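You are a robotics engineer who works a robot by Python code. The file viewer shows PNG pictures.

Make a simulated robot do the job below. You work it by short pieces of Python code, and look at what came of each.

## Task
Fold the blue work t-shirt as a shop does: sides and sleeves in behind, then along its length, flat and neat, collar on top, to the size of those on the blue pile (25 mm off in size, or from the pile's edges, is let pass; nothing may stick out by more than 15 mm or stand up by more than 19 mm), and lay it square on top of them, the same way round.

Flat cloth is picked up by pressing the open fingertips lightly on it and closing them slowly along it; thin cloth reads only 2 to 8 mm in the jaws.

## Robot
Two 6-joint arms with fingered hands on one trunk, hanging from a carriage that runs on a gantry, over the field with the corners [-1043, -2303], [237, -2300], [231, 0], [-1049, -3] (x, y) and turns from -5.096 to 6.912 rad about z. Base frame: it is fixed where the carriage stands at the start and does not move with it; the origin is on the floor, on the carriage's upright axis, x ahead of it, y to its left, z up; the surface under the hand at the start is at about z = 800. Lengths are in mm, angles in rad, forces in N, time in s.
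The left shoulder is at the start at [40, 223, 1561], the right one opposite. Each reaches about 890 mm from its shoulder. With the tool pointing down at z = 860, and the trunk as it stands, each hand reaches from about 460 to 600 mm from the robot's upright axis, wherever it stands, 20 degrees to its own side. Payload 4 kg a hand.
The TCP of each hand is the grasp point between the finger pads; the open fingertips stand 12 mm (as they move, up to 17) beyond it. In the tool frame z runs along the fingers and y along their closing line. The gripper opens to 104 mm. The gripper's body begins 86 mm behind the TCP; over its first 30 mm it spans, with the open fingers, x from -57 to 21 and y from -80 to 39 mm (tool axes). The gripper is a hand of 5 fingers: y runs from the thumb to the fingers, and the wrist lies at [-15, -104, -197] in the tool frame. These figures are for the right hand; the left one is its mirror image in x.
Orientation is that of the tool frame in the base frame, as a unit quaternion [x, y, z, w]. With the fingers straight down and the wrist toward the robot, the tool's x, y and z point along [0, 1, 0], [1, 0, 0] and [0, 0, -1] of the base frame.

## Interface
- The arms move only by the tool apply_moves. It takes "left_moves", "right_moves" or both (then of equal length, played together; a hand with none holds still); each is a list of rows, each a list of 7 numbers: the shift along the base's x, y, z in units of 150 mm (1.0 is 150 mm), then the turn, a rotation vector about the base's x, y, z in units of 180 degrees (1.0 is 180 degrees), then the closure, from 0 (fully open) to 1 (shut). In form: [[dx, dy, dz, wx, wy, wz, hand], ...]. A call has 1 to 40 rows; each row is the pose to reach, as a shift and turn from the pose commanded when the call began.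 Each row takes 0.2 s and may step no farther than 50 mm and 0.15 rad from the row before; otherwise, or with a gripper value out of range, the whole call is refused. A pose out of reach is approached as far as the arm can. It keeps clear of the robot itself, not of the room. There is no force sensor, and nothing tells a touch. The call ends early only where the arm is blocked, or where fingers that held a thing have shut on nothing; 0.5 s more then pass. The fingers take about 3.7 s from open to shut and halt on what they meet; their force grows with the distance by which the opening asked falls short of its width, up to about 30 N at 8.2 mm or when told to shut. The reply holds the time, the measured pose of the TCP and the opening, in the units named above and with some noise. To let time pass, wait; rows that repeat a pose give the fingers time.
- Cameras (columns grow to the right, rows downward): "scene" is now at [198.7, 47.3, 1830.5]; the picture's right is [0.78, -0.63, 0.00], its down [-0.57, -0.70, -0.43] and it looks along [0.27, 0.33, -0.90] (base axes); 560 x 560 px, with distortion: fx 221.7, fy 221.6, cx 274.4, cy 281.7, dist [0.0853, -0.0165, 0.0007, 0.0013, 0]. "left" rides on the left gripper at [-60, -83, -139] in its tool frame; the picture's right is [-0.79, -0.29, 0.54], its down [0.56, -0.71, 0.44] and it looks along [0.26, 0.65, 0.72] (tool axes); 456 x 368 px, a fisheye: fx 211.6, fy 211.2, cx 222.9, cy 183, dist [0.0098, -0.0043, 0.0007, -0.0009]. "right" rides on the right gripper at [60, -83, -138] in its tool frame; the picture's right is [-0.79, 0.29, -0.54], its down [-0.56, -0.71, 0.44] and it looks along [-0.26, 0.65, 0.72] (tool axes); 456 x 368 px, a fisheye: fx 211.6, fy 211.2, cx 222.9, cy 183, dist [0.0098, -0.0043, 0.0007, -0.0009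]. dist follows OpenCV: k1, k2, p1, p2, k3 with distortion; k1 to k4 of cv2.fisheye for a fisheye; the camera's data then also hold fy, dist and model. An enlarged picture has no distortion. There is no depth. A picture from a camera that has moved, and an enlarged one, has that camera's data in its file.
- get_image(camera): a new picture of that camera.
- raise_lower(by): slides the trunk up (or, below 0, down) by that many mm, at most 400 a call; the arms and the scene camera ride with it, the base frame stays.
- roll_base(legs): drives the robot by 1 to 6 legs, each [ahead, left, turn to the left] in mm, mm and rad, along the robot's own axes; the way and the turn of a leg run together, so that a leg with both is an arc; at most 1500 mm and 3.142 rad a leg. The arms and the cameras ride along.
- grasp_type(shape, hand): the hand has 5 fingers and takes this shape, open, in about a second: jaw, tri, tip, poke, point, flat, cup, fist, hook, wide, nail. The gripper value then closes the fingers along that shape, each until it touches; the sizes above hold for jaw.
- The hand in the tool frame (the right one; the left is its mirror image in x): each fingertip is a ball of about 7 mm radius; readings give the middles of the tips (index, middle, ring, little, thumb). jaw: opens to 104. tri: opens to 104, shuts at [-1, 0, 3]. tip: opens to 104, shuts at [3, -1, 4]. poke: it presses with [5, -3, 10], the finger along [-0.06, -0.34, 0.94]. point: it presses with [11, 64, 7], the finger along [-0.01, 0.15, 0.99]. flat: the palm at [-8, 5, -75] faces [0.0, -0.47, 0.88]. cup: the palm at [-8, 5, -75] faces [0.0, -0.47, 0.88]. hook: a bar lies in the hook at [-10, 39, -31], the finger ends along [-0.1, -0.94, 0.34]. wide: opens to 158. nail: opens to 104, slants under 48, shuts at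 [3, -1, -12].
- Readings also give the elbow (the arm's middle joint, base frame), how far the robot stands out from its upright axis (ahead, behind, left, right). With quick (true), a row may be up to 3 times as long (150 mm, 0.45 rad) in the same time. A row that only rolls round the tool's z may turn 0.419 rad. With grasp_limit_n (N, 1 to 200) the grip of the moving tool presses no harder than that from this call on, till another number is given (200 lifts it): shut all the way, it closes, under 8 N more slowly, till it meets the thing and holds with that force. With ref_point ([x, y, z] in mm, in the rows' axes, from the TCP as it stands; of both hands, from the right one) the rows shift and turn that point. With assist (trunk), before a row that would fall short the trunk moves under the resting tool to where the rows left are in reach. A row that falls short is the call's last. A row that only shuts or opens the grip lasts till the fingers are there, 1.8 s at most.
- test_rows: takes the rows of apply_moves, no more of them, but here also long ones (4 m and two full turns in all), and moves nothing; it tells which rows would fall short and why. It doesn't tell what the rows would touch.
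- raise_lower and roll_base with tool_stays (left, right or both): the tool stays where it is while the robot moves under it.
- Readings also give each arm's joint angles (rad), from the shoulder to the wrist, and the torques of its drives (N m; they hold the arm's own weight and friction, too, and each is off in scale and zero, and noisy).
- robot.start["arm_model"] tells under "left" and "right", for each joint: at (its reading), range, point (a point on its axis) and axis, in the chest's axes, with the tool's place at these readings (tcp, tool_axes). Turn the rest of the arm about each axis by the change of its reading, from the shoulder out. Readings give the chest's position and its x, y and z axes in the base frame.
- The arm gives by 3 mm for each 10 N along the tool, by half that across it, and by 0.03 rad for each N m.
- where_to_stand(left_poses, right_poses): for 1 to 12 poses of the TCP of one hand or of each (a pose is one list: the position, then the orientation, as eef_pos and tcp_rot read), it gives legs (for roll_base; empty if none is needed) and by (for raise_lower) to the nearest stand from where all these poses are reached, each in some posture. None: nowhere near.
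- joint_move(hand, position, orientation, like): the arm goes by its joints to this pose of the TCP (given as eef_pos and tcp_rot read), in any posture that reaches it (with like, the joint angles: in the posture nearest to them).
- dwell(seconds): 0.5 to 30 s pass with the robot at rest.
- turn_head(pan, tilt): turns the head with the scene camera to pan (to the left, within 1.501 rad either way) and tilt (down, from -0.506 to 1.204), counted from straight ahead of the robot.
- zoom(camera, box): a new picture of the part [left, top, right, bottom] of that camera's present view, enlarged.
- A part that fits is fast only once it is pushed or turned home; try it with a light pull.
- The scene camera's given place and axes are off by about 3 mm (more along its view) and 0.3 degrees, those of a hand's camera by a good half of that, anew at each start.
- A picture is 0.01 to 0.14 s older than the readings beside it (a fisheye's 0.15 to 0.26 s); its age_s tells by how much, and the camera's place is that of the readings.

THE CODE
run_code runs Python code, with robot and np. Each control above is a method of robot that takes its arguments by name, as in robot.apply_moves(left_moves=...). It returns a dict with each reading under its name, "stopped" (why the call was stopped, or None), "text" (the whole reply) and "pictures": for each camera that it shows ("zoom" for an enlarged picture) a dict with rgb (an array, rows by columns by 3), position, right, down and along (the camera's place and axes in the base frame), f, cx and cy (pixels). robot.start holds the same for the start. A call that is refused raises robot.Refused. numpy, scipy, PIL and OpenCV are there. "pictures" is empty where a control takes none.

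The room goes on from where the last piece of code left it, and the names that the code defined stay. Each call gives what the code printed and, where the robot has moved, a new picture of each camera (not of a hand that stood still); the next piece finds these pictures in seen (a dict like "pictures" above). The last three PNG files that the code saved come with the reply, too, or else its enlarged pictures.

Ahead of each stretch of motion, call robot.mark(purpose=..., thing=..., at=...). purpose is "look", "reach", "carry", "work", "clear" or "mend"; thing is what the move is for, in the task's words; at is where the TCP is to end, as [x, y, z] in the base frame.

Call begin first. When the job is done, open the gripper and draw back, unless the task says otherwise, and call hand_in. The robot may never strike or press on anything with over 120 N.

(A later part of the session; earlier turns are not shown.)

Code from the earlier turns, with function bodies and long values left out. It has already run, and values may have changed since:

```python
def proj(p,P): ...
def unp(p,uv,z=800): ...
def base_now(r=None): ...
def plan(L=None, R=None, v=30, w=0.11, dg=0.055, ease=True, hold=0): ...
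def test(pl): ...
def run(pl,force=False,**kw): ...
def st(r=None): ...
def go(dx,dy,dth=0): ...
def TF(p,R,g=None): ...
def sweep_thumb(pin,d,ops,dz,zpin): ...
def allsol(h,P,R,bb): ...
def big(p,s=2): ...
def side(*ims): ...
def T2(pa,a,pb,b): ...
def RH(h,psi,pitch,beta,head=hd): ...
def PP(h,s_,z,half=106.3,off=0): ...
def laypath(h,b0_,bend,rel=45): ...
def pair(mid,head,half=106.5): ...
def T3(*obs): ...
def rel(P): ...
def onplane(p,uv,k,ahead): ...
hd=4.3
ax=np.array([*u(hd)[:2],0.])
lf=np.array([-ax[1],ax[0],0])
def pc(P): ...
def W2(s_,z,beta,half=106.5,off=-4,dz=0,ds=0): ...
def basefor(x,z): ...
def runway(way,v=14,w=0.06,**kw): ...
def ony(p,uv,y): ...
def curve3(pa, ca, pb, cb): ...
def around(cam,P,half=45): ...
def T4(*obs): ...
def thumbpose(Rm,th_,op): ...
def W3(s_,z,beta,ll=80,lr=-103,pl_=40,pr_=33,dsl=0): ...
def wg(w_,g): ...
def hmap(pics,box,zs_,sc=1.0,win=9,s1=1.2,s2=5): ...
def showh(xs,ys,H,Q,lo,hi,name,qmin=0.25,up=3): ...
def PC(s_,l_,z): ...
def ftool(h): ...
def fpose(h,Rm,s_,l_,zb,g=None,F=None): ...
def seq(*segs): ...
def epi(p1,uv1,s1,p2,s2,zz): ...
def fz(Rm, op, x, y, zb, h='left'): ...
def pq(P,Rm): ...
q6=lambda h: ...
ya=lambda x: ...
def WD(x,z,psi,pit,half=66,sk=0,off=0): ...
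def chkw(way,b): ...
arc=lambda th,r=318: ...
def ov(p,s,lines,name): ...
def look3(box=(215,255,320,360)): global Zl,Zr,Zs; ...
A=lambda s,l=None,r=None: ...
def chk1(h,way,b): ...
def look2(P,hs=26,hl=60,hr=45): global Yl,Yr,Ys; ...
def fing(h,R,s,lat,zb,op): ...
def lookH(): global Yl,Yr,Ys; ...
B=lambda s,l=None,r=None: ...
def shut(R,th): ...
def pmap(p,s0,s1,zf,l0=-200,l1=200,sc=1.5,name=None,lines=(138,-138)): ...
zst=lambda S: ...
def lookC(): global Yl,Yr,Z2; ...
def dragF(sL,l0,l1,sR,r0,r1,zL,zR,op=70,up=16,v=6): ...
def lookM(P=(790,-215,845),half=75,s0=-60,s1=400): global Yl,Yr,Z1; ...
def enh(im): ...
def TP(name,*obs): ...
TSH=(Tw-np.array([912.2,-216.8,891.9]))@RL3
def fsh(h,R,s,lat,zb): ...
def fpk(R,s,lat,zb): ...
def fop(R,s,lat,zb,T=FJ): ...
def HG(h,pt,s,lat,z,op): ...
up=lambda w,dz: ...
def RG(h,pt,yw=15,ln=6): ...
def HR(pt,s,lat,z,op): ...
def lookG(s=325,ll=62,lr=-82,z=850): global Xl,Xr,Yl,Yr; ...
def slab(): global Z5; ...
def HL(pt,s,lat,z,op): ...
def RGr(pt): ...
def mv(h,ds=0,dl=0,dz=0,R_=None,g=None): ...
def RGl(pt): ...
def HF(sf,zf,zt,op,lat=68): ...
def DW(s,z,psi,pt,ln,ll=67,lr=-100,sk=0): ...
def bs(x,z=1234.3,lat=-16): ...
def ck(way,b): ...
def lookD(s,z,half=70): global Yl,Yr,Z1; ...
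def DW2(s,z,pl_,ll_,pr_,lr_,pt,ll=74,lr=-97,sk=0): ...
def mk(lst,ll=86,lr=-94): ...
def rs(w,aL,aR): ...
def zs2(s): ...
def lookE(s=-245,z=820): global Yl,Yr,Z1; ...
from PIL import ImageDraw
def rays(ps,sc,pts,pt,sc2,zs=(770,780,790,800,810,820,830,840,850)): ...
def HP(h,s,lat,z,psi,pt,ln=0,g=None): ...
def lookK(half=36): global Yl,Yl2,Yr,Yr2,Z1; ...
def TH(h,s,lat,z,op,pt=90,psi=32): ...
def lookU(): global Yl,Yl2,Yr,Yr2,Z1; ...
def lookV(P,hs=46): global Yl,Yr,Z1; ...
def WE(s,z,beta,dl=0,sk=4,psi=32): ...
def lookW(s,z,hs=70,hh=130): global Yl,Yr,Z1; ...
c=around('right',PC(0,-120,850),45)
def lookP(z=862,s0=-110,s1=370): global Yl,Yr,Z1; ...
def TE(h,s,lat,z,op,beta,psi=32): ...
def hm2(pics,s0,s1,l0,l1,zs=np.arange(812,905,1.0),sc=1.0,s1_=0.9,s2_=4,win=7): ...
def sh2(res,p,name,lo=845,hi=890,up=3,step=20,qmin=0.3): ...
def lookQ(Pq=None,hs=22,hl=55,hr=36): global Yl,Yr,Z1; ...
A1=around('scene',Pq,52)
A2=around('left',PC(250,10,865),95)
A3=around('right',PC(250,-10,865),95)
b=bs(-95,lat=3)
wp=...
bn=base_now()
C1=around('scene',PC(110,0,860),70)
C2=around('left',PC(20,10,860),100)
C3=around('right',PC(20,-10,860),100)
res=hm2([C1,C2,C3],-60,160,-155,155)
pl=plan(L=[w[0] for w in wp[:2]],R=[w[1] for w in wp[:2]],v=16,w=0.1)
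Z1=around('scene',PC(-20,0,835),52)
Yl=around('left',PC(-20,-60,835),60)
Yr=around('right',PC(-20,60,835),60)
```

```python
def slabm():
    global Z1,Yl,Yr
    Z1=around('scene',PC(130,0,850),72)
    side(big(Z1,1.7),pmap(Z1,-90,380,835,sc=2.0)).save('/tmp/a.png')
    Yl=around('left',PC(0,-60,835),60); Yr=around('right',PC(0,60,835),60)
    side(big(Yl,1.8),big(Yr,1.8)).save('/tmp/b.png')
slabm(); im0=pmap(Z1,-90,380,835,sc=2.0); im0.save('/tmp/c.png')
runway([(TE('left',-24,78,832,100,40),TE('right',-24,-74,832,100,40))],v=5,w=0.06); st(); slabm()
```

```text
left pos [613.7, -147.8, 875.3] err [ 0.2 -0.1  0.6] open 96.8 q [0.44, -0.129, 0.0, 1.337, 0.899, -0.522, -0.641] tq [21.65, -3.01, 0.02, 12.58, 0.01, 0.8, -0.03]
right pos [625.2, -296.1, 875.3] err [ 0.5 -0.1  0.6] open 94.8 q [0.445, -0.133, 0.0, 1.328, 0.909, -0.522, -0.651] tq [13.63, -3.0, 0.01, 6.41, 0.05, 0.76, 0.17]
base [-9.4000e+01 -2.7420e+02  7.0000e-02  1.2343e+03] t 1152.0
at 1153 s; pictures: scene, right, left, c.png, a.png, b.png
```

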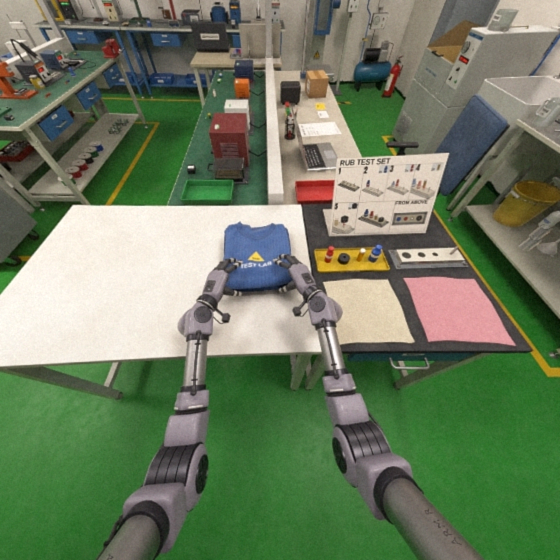

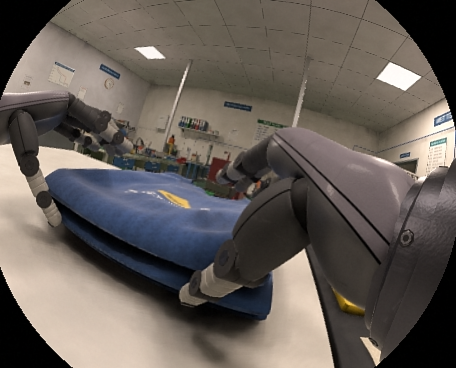

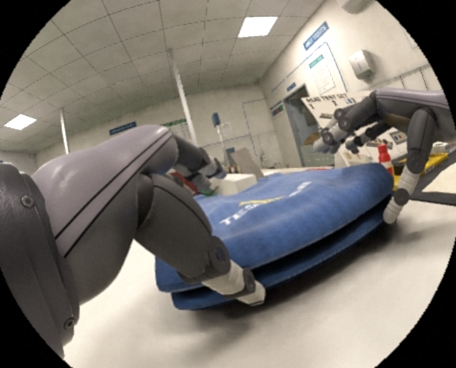

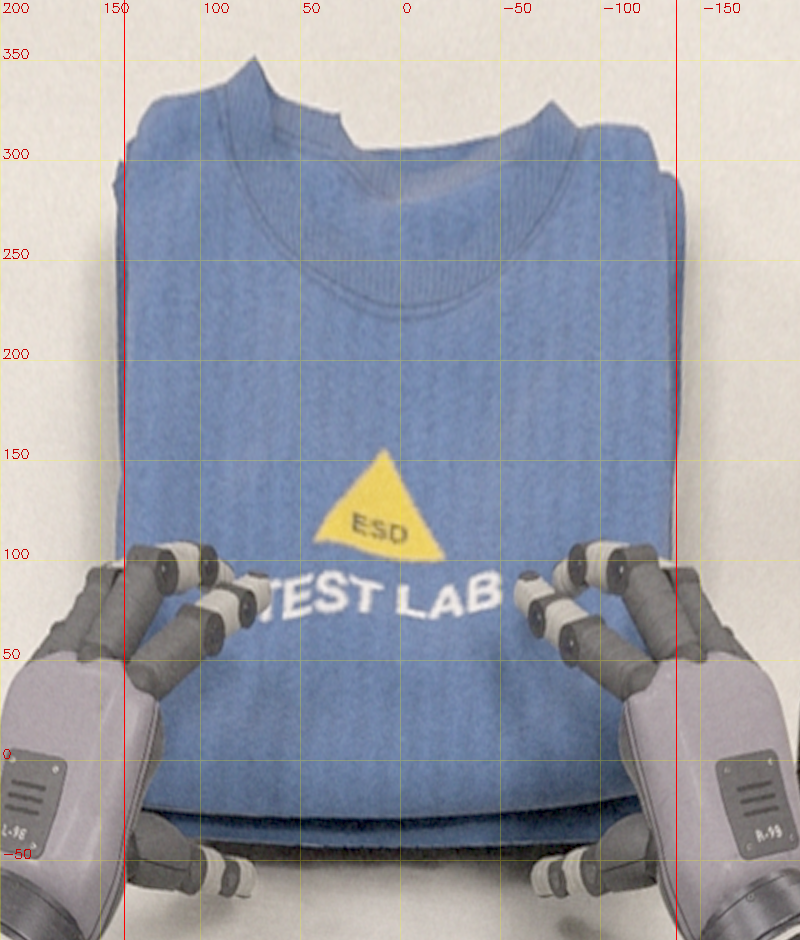

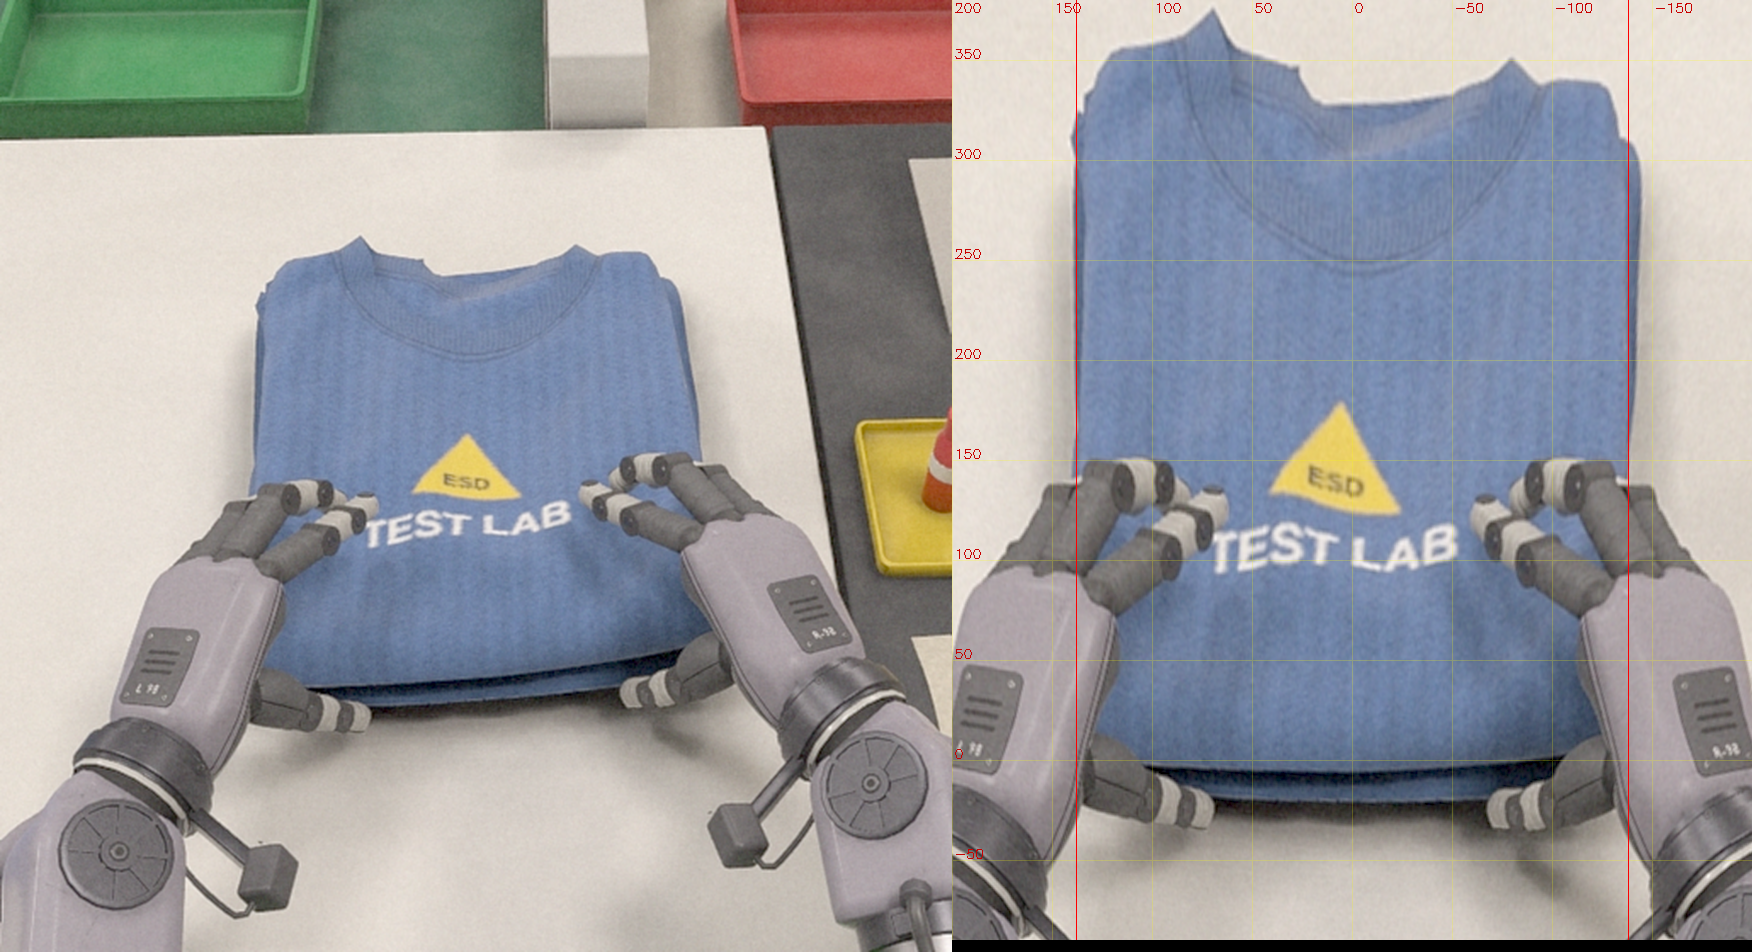

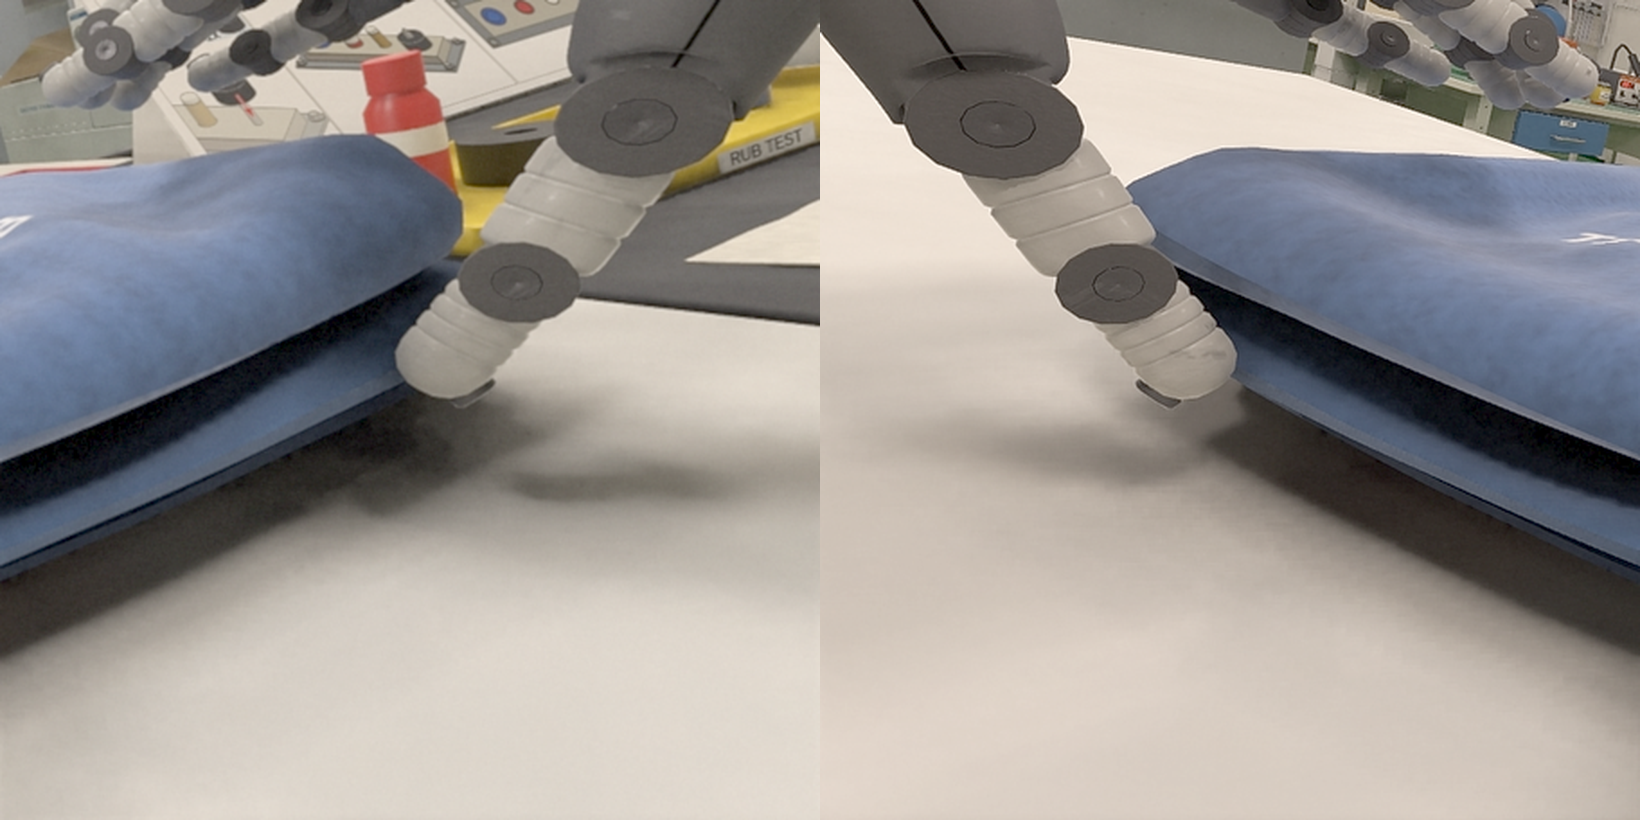

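```python
runway([(TE('left',-9.5,77,832,100,40),TE('right',-8.5,-75,832,100,40))],v=5,w=0.06)
robot.mark(purpose='clear',thing='blue pile',at=list(PC(-40,100,900)))
runway([(TE('left',-30,79,834,100,40),TE('right',-30,-77,834,100,40)),(TE('left',-80,100,850,100,40),TE('right',-80,-98,850,100,40))],v=14,w=0.06); st()
Z1=around('scene',PC(160,0,850),66)
side(big(Z1,1.7),pmap(Z1,-50,400,845,sc=2.1)).save('/tmp/a.png')
Yl=around('left',PC(40,-30,845),95); Yr=around('right',PC(40,30,845),95)
side(big(Yl,1.8),big(Yr,1.8)).save('/tmp/b.png')
```

```text
left pos [556.9, -130.1, 893.1] err [ 0.9 -0.1  0.4] open 98.4 q [0.267, -0.119, 0.0, 1.635, 0.784, -0.623, -0.494] tq [17.64, -1.87, 0.21, 11.85, 0.06, 0.86, -0.06]
right pos [572.0, -324.2, 893.3] err [ 1.4 -0.   0.6] open 98.0 q [0.272, -0.117, 0.0, 1.627, 0.796, -0.623, -0.501] tq [11.03, -2.24, -0.31, 6.57, -0.03, 0.78, 0.21]
base [-9.3700e+01 -2.7420e+02  7.0000e-02  1.2343e+03] t 1155.7
at 1156 s; pictures: scene, right, left, a.png, b.png
```

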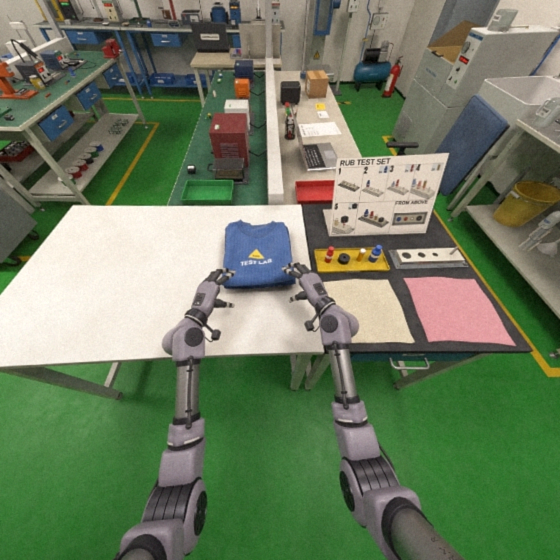

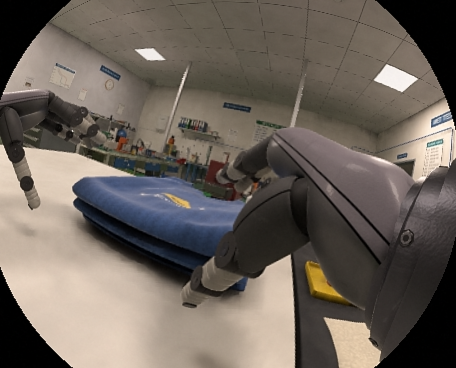

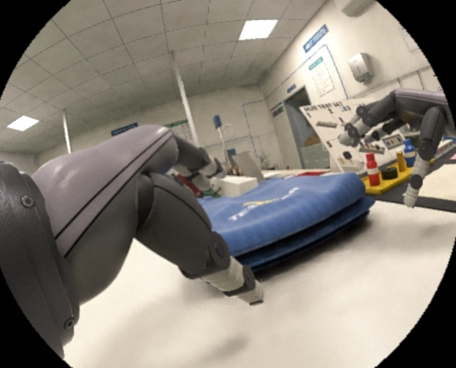

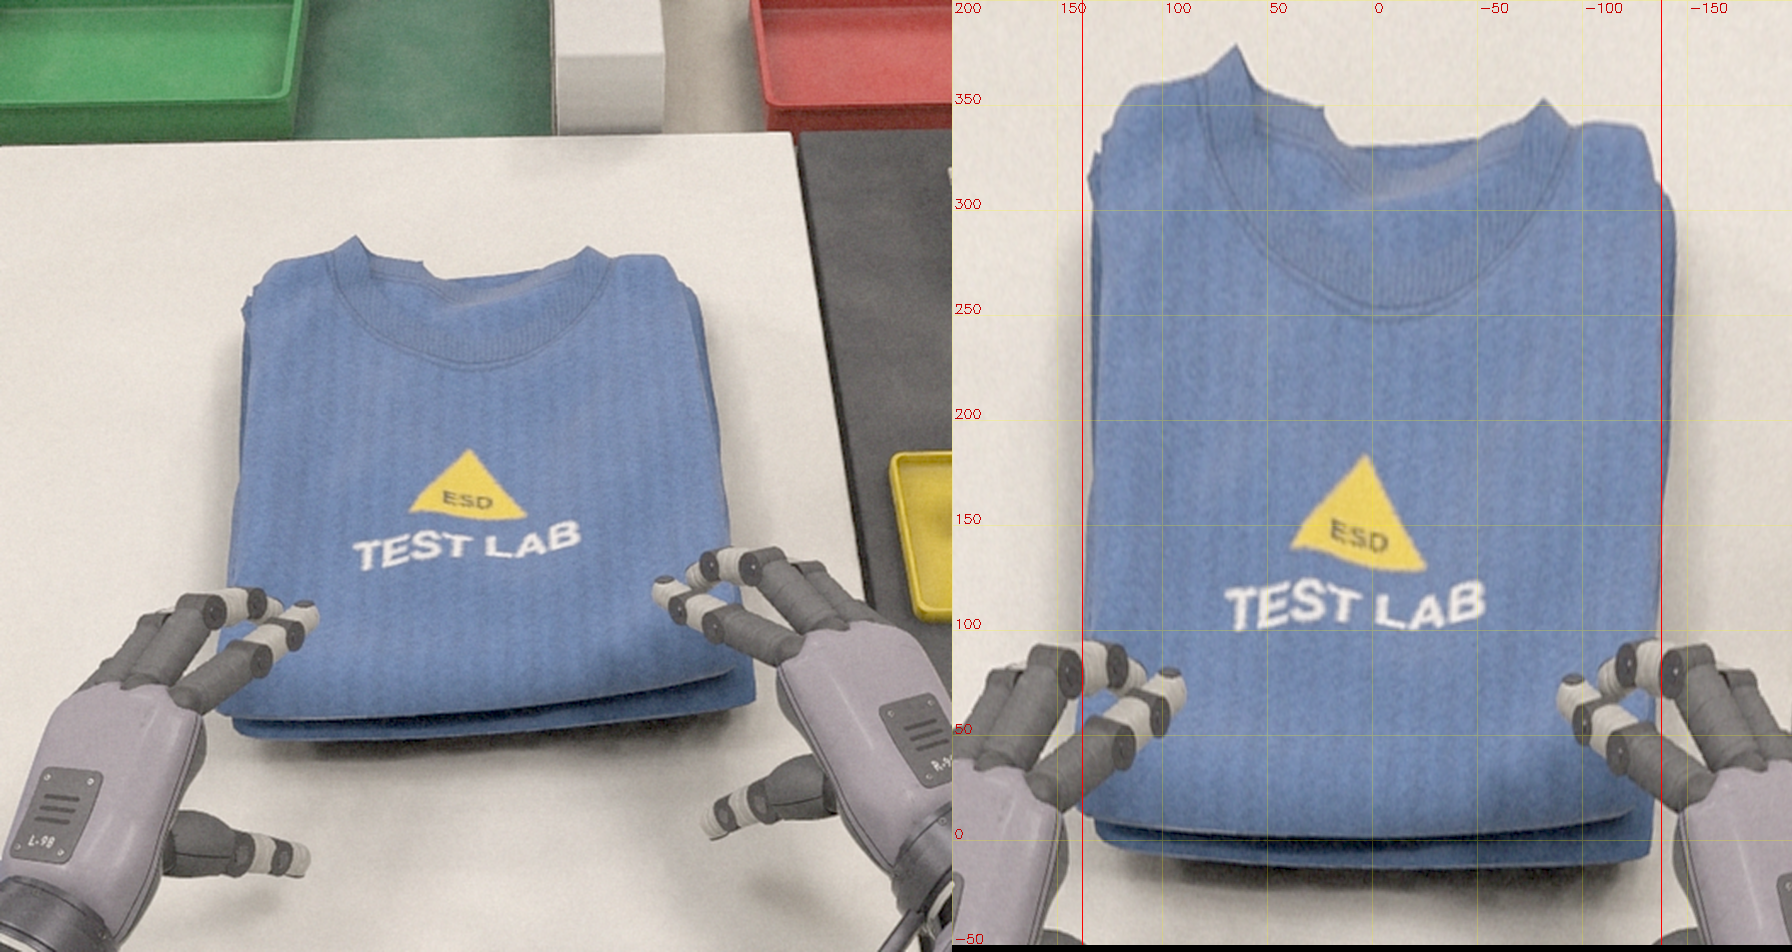

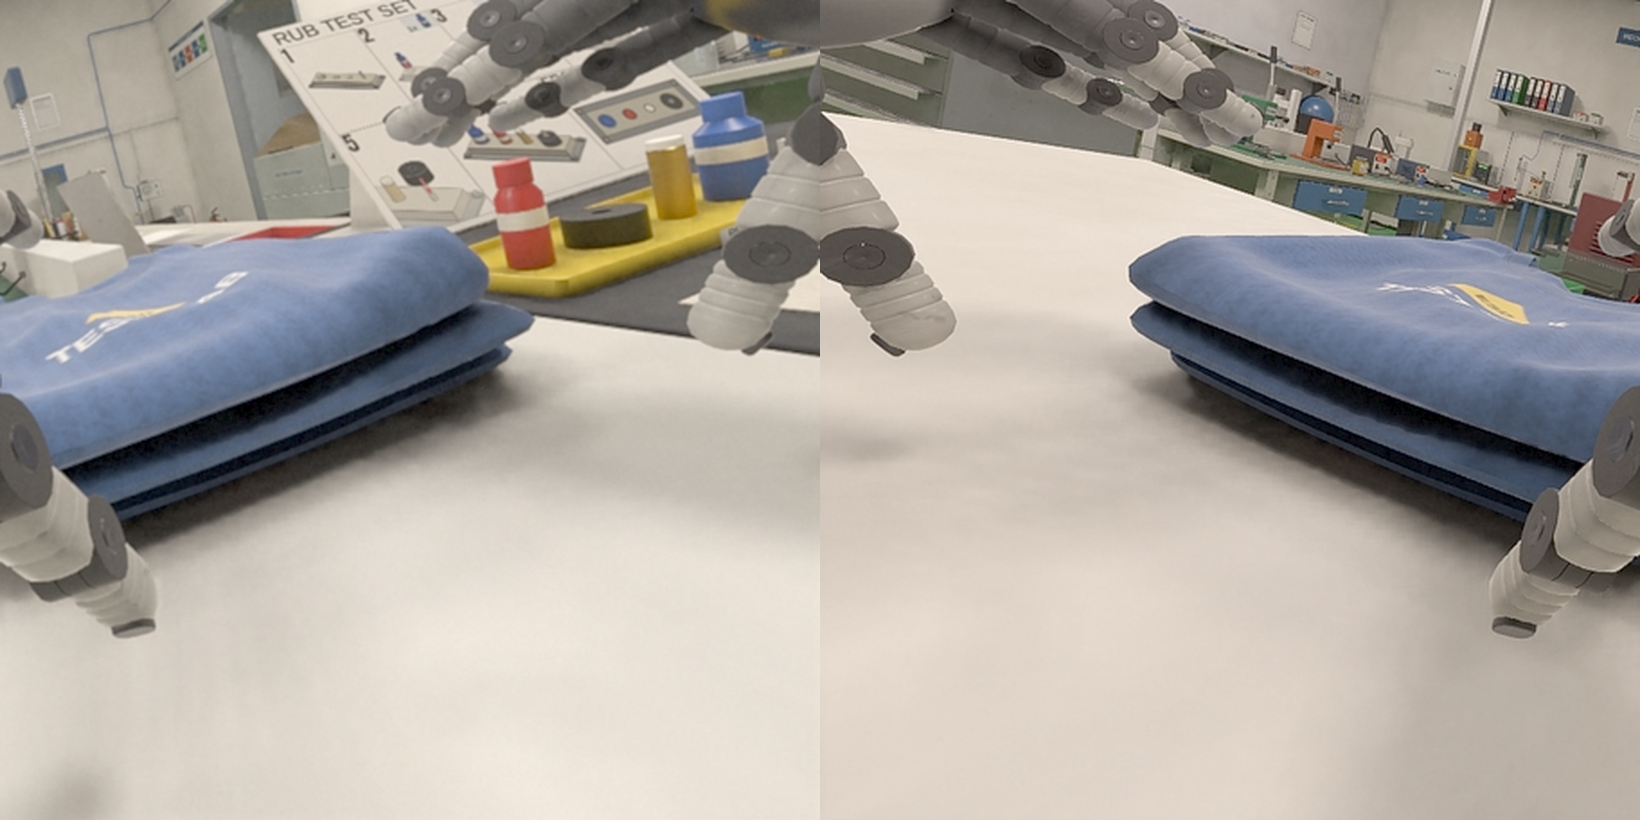

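```python
TP('top slab NR',(Z1,(754,700),1.7),(Yl,(533,320),1.8))
TP('top slab NL',(Z1,(236,732),1.7),(Yr,(310,320),1.8))
for z in (808,811,814):
    print('lower NR',z,pc(unp(Yl,(512/1.8,350/1.8),z)),'NL',pc(unp(Yr,(352/1.8,357/1.8),z)))
for z in (828,831,834):
    print('top NR',z,pc(unp(Yl,(533/1.8,320/1.8),z)),'NL',pc(unp(Yr,(310/1.8,320/1.8),z)))
Ya=around('left',PC(30,-100,860),32); Yb=around('right',PC(30,100,860),32)
def grid(p,sc,lat,ss,zs):
    im=big(p,sc); d=ImageDraw.Draw(im)
    for z in zs:
        Q=[tuple(np.array(proj(p,PC(s,lat,z))).ravel()*sc) for s in ss]
        d.line(Q,fill='yellow'); d.text((Q[0][0]+3,Q[0][1]-5),str(z),fill='red')
        for q in Q: d.ellipse([q[0]-2,q[1]-2,q[0]+2,q[1]+2],fill='red')
    return im
side(grid(Ya,1.8,-112,np.arange(0,330,40),(841,860,870,880,890)),grid(Yb,1.8,122,np.arange(0,330,40),(841,860,870,880,890))).save('/tmp/a.png')
print(pc(Ya['position']),pc(Yb['position']))
```

```text
top slab NR base [ 617.3 -358.5  830.3] pile [   3.3 -134.1  830.3] e 0.1
top slab NL base [604.3 -91.  828.8] pile [ 10.3 133.6 828.8] e 2.1
lower NR 808 [  25.1 -145.   808. ] NL [ 28.3 127.6 808. ]
lower NR 811 [  19.9 -138.9  811. ] NL [ 23.1 121.9 811. ]
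lower NR 814 [  14.8 -132.8  814. ] NL [ 17.9 116.3 814. ]
top NR 828 [   7.3 -139.3  828. ] NL [  9.5 134.6 828. ]
top NR 831 [   1.8 -132.3  831. ] NL [  3.9 127.8 831. ]
top NR 834 [  -3.8 -125.3  834. ] NL [ -1.8 121.  834. ]
[-204.1  124.7  941.5] [-202.4 -122.6  941. ]
at 1156 s; pictures: a.png
```

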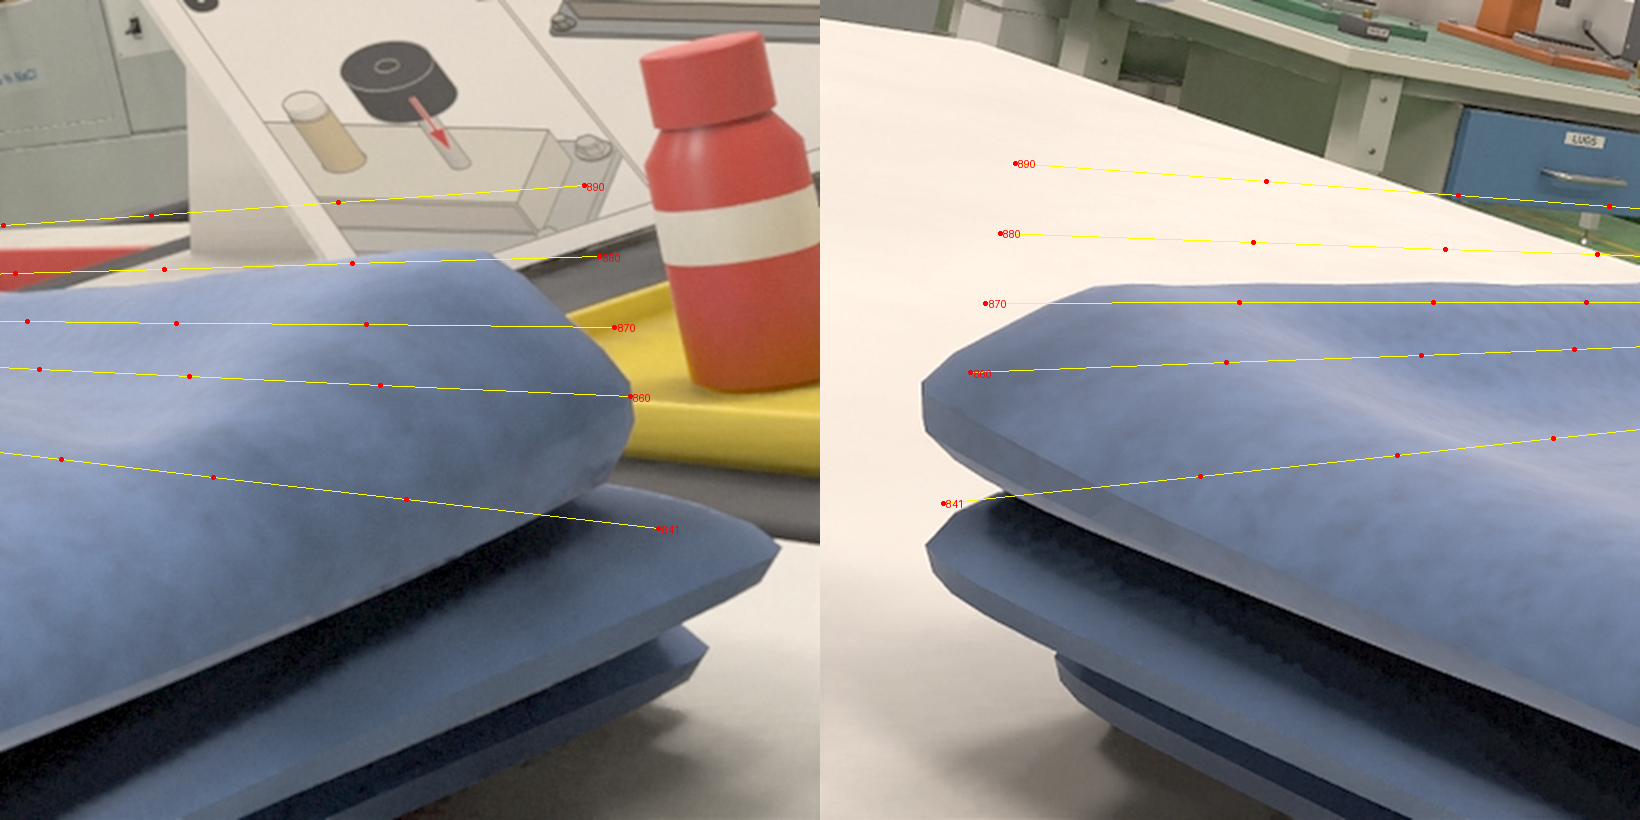

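```python
try:
    print(type(c), pc(c['position']))
    for z in (808,811,814): print(z, pc(unp(c,(485/1.8,682/1.8),z)))
    big(c,1.8).save('/tmp/a.png')
except Exception as e: print(e)
# lower slab's collar tips before the push (scene + hand pictures A1..A3)
TP('lower R tip before',(A1,(850,438),2.2),(A2,(292,222),1.8),(A3,(762,291),1.8))
TP('lower L tip before',(A1,(410,472),2.2),(A2,(80,291),1.8),(A3,(552,224),1.8))
TP('shirt L tip before',(A1,(377,457),2.2),(A2,(107,274),1.8),(A3,(475,189),1.8))
TP('shirt R tip before',(A1,(847,462),2.2),(A2,(362,217),1.8),(A3,(713,296),1.8))
None
```

```text
<class 'dict'> [  49.8 -115.1 1133.8]
808 [ -10.9 -135.2  808. ]
811 [ -10.3 -135.   811. ]
814 [  -9.7 -134.8  814. ]
lower R tip before base [ 953.2 -278.1  806.3] pile [344.2 -79.1 806.3] e 2.0
lower L tip before base [ 942.3 -132.3  805.6] pile [344.3  67.1 805.6] e 2.7
shirt L tip before base [ 902.8 -133.1  871.5] pile [304.8  69.2 871.5] e 1.3
shirt R tip before base [ 904.4 -273.6  862. ] pile [295.9 -71.  862. ] e 2.6
at 1156 s; pictures: a.png
```

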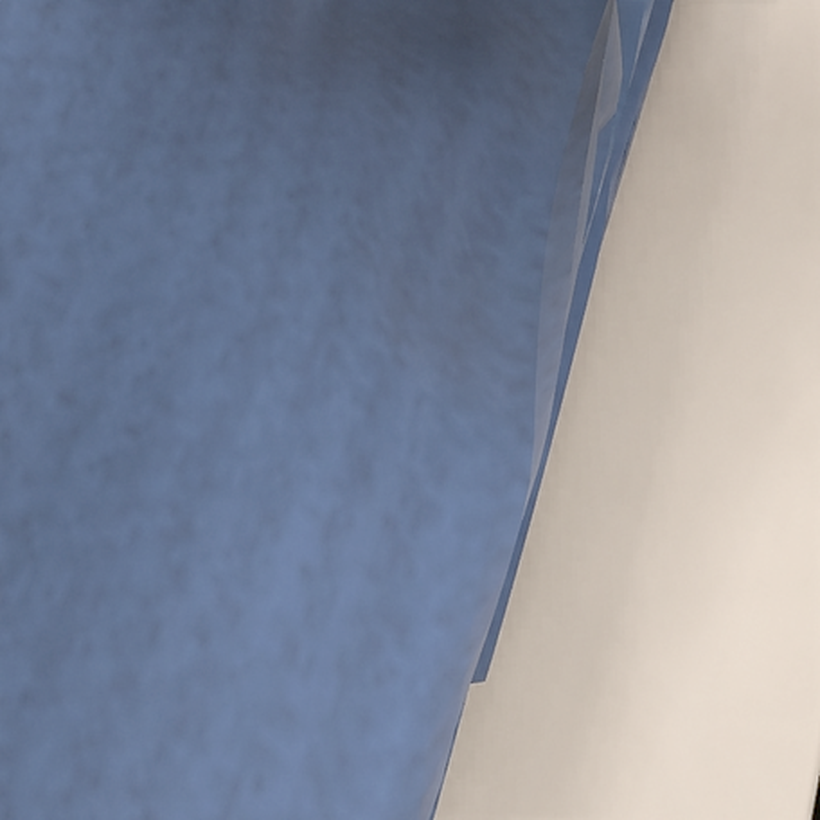

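```python
T1=around('scene',PC(100,-270,830),40); T2=around('left',PC(110,-290,840),40)
side(big(T1,1.5),big(T2,1.8)).save('/tmp/a.png')
```

```text
at 1156 s; pictures: a.png
```

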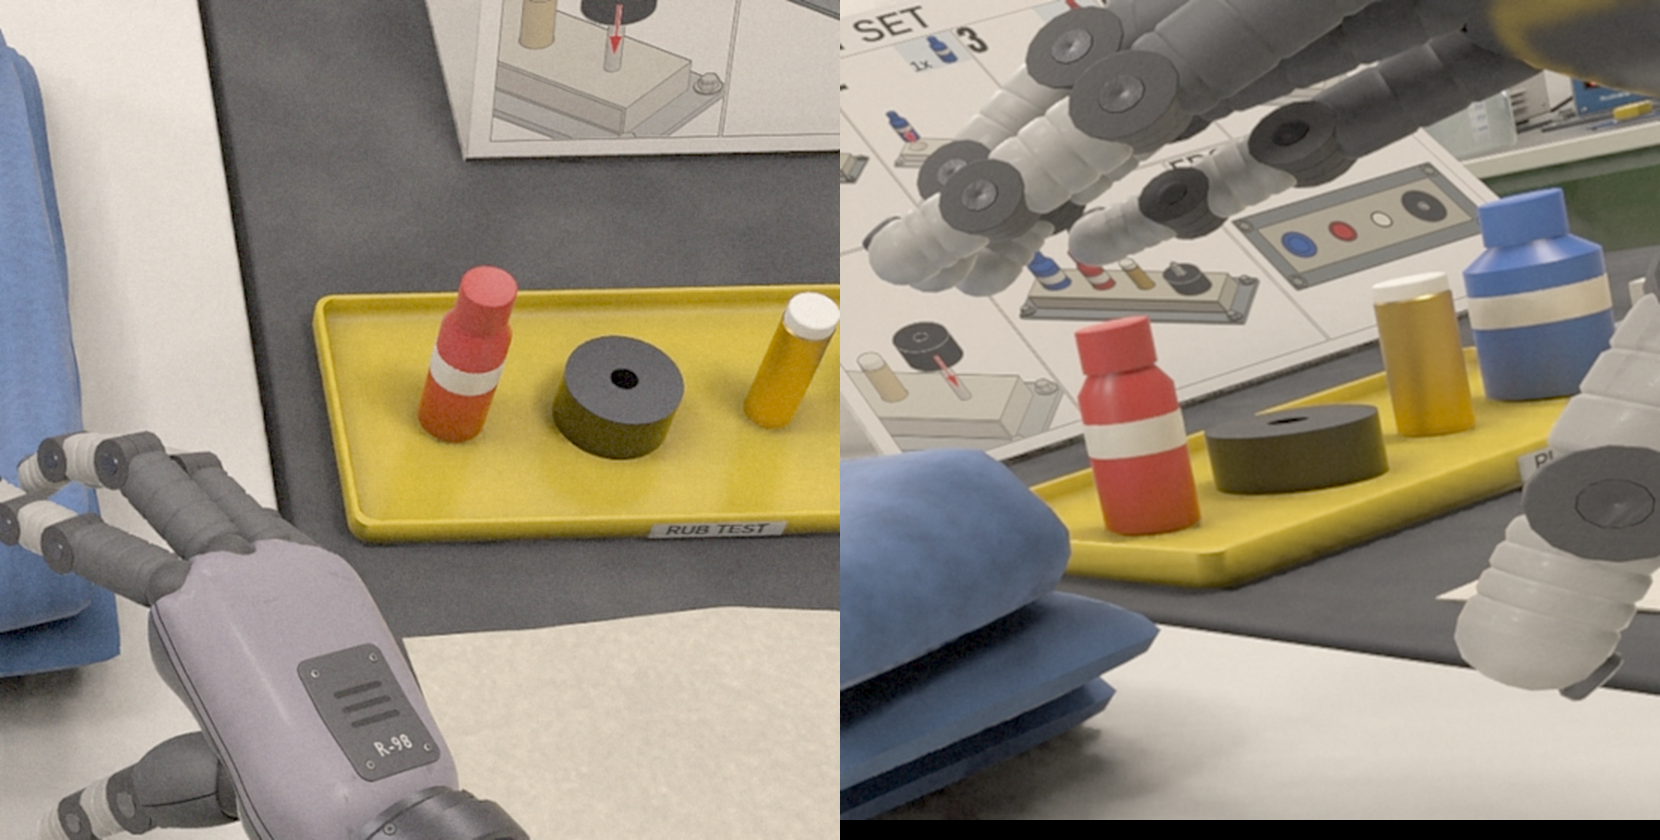

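```python
TP('red top',(T1,(489,287),1.5),(T2,(272,323),1.8))
TP('tray NL',(T1,(362,522),1.5),(T2,(388,552),1.8))
print('tray FL',pc(unp(T1,(320/1.5,298/1.5),813)))
def SG(h,s,lat,z,beta=76,psi=24,g=1.0):
    "pose with the index tip's centre at (s,lat,z), hand shut"
    R_=RH(h,psi,84,beta,hd); sg=-1 if h=='left' else 1
    return (PC(s,lat,z)-R_@np.array([6*sg,7,4.]),R_,g)
for h,lat in (('left',160),('right',-165)):
    P,R_,_=SG(h,70,lat,832); sg=-1 if h=='left' else 1
    for nm,t in (('thumb',(0,-8,3)),('index',(6,7,4)),('mid',(-10,7,4)),('ring',(-26,8,0)),('little',(-45,9,-12)),('lit base',(-61,40,-60)),('body',(-57,39,-100)),('body2',(-57,-80,-100)),('wrist',(-15,-104,-197)),('cam',(60,-83,-138))):
        print(h,nm,np.round(pc(P+R_@np.array([t[0]*sg,t[1],t[2]])),0))
wy=[(SG('left',70,165,900),SG('right',70,-165,900)),(SG('left',70,137,832),SG('right',70,-139,832)),(SG('left',97,137,835),SG('right',97,-139,835))]
for x in (-94,-50): print(x); ck(wy,bs(x,lat=3))
```

```text
red top base [ 744.6 -504.1  881.5] pile [ 119.3 -288.9  881.5] e 0.0
tray NL base [ 685.5 -459.9  814.3] pile [  63.7 -240.3  814.3] e 4.1
tray FL [ 183.8 -248.8  813. ]
left thumb [ 56. 166. 828.]
left index [ 70. 160. 832.]
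left mid [ 72. 175. 826.]
left ring [ 74. 191. 823.]
left little [ 75. 213. 827.]
left lit base [102. 246. 868.]
left body [ 96. 258. 906.]
left body2 [-22. 263. 889.]
left wrist [-61. 265. 990.]
left cam [-41. 172. 969.]
right thumb [  56. -172.  828.]
right index [  70. -165.  832.]
right mid [  72. -180.  826.]
right ring [  74. -196.  823.]
right little [  75. -218.  827.]
right lit base [ 102. -251.  868.]
right body [  96. -263.  906.]
right body2 [ -22. -268.  889.]
right wrist [ -61. -270.  990.]
right cam [ -41. -177.  969.]
-94
left (63,900) e0 q1 0.88 q2 -0.02 q4 0.93 q6 -1.02 | (63,832) e0 q1 0.89 q2 -0.07 q4 0.70 q6 -0.80 | (90,835) e7 q1 0.98 q2 -0.07 q4 0.55 q6 -0.72
right (63,900) e0 q1 0.88 q2 -0.01 q4 0.93 q6 -1.02 | (63,832) e0 q1 0.89 q2 -0.05 q4 0.70 q6 -0.81 | (90,835) e7 q1 0.98 q2 -0.05 q4 0.55 q6 -0.73
-50
left (63,900) e0 q1 0.71 q2 -0.03 q4 1.24 q6 -1.15 | (63,832) e0 q1 0.68 q2 -0.08 q4 1.08 q6 -0.96 | (90,835) e0 q1 0.79 q2 -0.07 q4 0.89 q6 -0.89
right (63,900) e0 q1 0.71 q2 -0.02 q4 1.24 q6 -1.15 | (63,832) e0 q1 0.68 q2 -0.06 q4 1.08 q6 -0.97 | (90,835) e0 q1 0.79 q2 -0.06 q4 0.89 q6 -0.89
at 1156 s; pictures: none, as the robot has not moved
```

```python
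st()
```

```text
left pos [556.9, -130.1, 893.1] err [ 0.9 -0.1  0.4] open 98.4 q [0.267, -0.119, 0.0, 1.635, 0.784, -0.623, -0.494] tq [17.64, -1.87, 0.21, 11.85, 0.06, 0.86, -0.06]
right pos [572.0, -324.2, 893.3] err [ 1.4 -0.   0.6] open 98.0 q [0.272, -0.117, 0.0, 1.627, 0.796, -0.623, -0.501] tq [11.03, -2.24, -0.31, 6.57, -0.03, 0.78, 0.21]
base [-9.3700e+01 -2.7420e+02  7.0000e-02  1.2343e+03] t 1155.7
at 1156 s; pictures: none, as the robot has not moved
```

```python
slabm()
```

```text
at 1156 s; pictures: a.png, b.png
```

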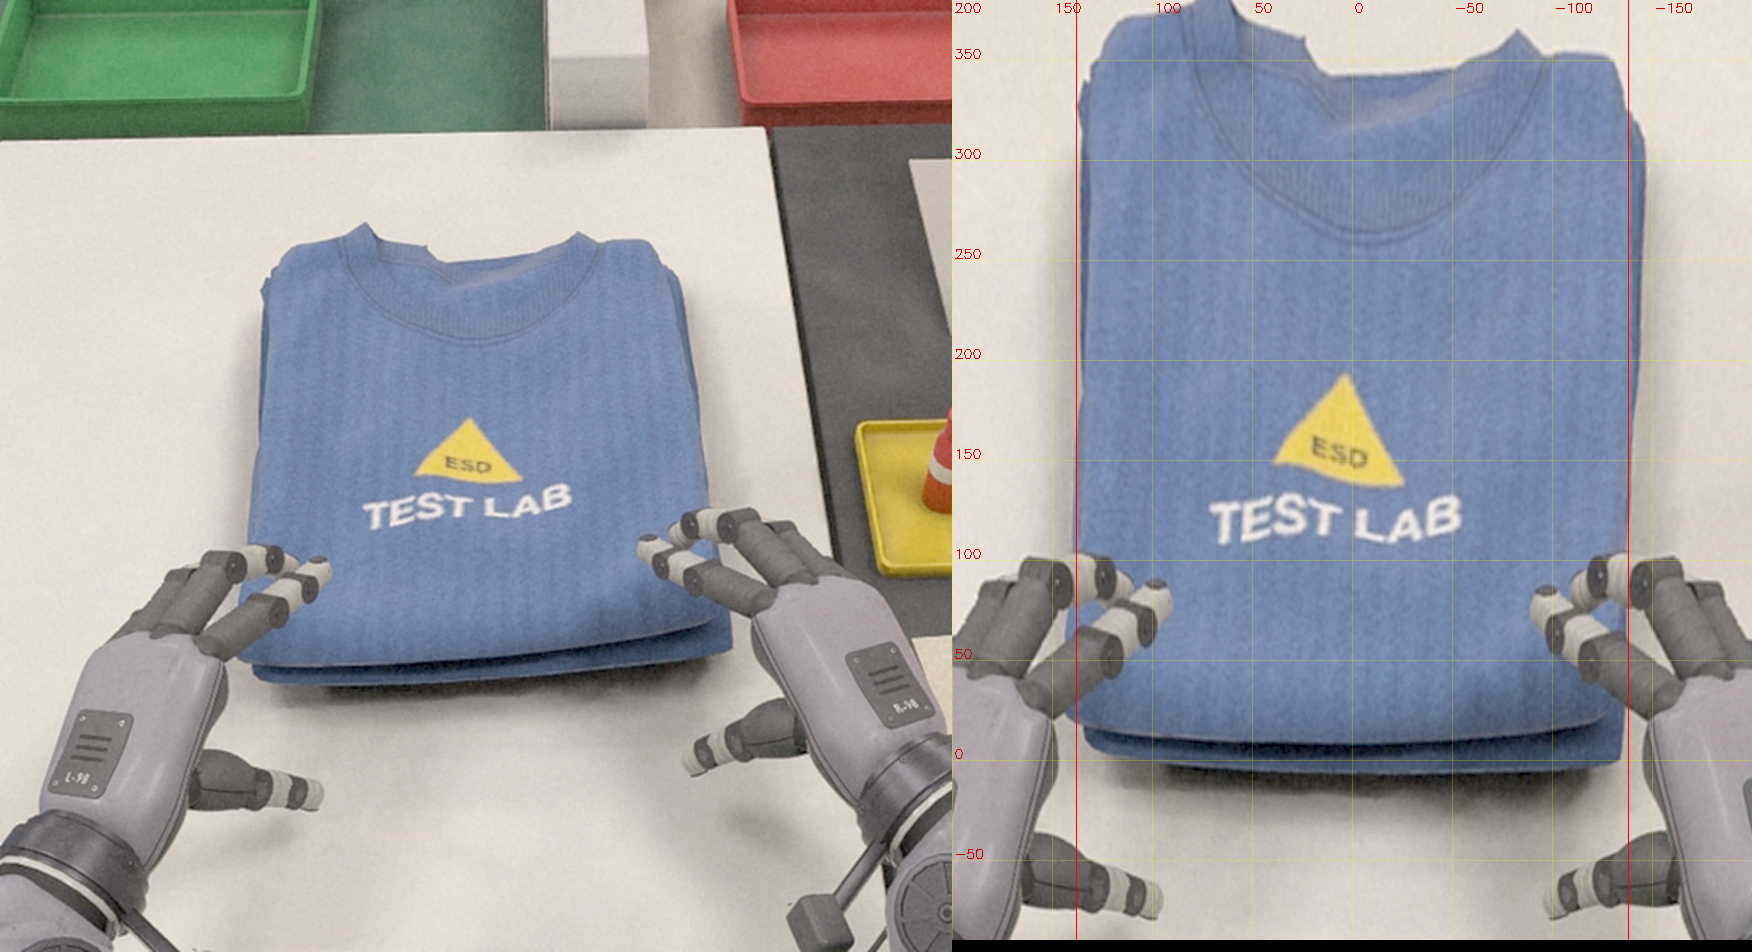

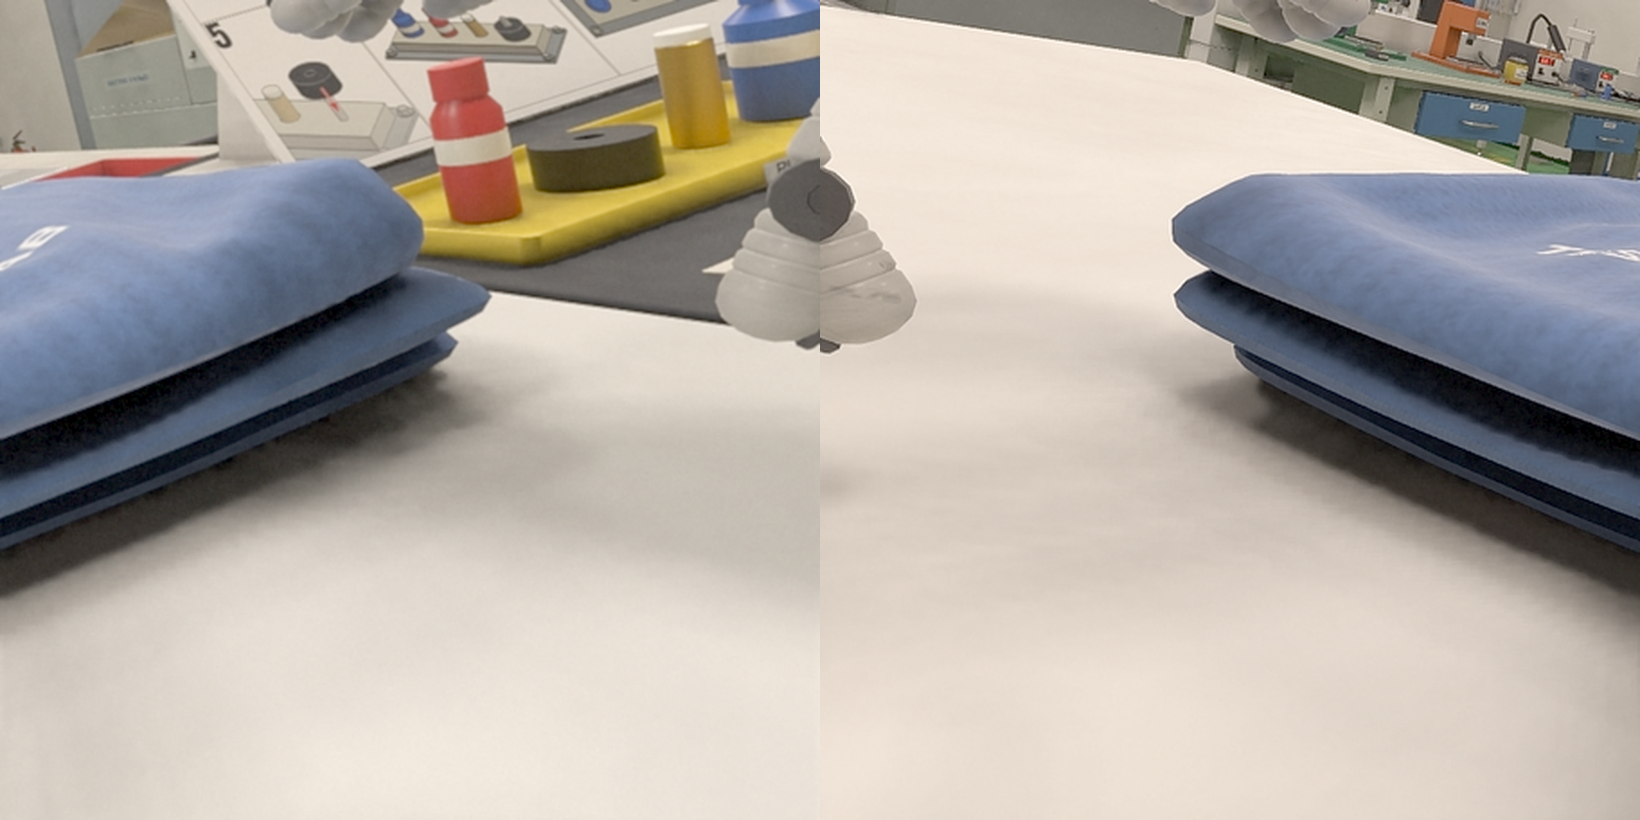

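```python
print(TSH)
B=np.array([ax,lf,[0,0,1.]])
for h,lat in(('left',137),('right',-139)):
    P,R_,g=SG(h,70,lat,832)
    print(h,'tcp',np.round(pc(P),0),'axes(s,lat,z): x',np.round(B@R_[:,0],2),'y',np.round(B@R_[:,1],2),'z',np.round(B@R_[:,2],2))
    T=TSH.copy()
    if h=='right': T[:,0]*=-1
    print(np.round([pc(P+R_@t) for t in T],0))
    sg=-1 if h=='left' else 1
    for nm,t in (('wrist',[-15*sg,-104,-197]),('cam',[60*sg,-83,-138]),('b1',[-57*sg,39,-86]),('b2',[21*sg,39,-86]),('b3',[-57*sg,-80,-86]),('b4',[21*sg,-80,-86])):
        print(nm,np.round(pc(P+R_@np.array(t,float)),0))
for b in(-50,-70,-93):
    print(b); ck([(SG('left',s,160,z),SG('right',s,-160,z)) for s,z in((70,900),(70,832),(40,832))],bs(b,lat=3))
```

```text
[[ -6.5407608    9.83810907   3.40534083]
 [  9.98678155   2.9564848    2.1873131 ]
 [ 26.50638952   2.70511846   1.98890142]
 [ 44.34883448   4.7099961  -11.89013397]
 [ -1.2747626    5.78445556  -1.57834818]]
left tcp [ 63. 144. 832.] axes(s,lat,z): x [ 0.1   0.91 -0.39] y [ 0.99 -0.04  0.15] z [ 0.12 -0.4  -0.91]
[[ 73. 137. 833.]
 [ 67. 152. 827.]
 [ 69. 168. 820.]
 [ 71. 190. 826.]
 [ 69. 144. 835.]]
wrist [-61. 242. 990.]
cam [-41. 149. 969.]
b1 [ 97. 230. 894.]
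b2 [ 90. 158. 924.]
b3 [-20. 235. 876.]
b4 [-28. 163. 907.]
right tcp [  63. -146.  832.] axes(s,lat,z): x [-0.1   0.91  0.39] y [0.99 0.04 0.15] z [ 0.12  0.4  -0.91]
[[  73. -139.  833.]
 [  67. -154.  827.]
 [  69. -170.  820.]
 [  71. -192.  826.]
 [  69. -146.  835.]]
wrist [ -61. -244.  990.]
cam [ -41. -151.  969.]
b1 [  97. -232.  894.]
b2 [  90. -160.  924.]
b3 [ -20. -237.  876.]
b4 [ -28. -165.  907.]
-50
left (63,900) e0 q1 0.71 q2 -0.04 q4 1.24 q6 -1.15 | (63,832) e0 q1 0.68 q2 -0.03 q4 1.09 q6 -0.98 | (33,832) e0 q1 0.57 q2 -0.04 q4 1.27 q6 -1.05
right (63,900) e0 q1 0.71 q2 -0.03 q4 1.24 q6 -1.15 | (63,832) e0 q1 0.68 q2 -0.02 q4 1.09 q6 -0.98 | (33,832) e0 q1 0.57 q2 -0.03 q4 1.27 q6 -1.05
-70
left (63,900) e0 q1 0.78 q2 -0.04 q4 1.12 q6 -1.10 | (63,832) e0 q1 0.76 q2 -0.03 q4 0.94 q6 -0.92 | (33,832) e0 q1 0.64 q2 -0.04 q4 1.15 q6 -1.00
right (63,900) e0 q1 0.78 q2 -0.02 q4 1.12 q6 -1.10 | (63,832) e0 q1 0.76 q2 -0.02 q4 0.94 q6 -0.92 | (33,832) e0 q1 0.64 q2 -0.02 q4 1.15 q6 -1.00
-93
left (63,900) e0 q1 0.87 q2 -0.03 q4 0.94 q6 -1.02 | (63,832) e0 q1 0.89 q2 -0.03 q4 0.71 q6 -0.82 | (33,832) e0 q1 0.73 q2 -0.03 q4 0.99 q6 -0.94
right (63,900) e0 q1 0.87 q2 -0.02 q4 0.94 q6 -1.02 | (63,832) e0 q1 0.89 q2 -0.02 q4 0.71 q6 -0.83 | (33,832) e0 q1 0.73 q2 -0.02 q4 0.99 q6 -0.94
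at 1156 s; pictures: none, as the robot has not moved
```

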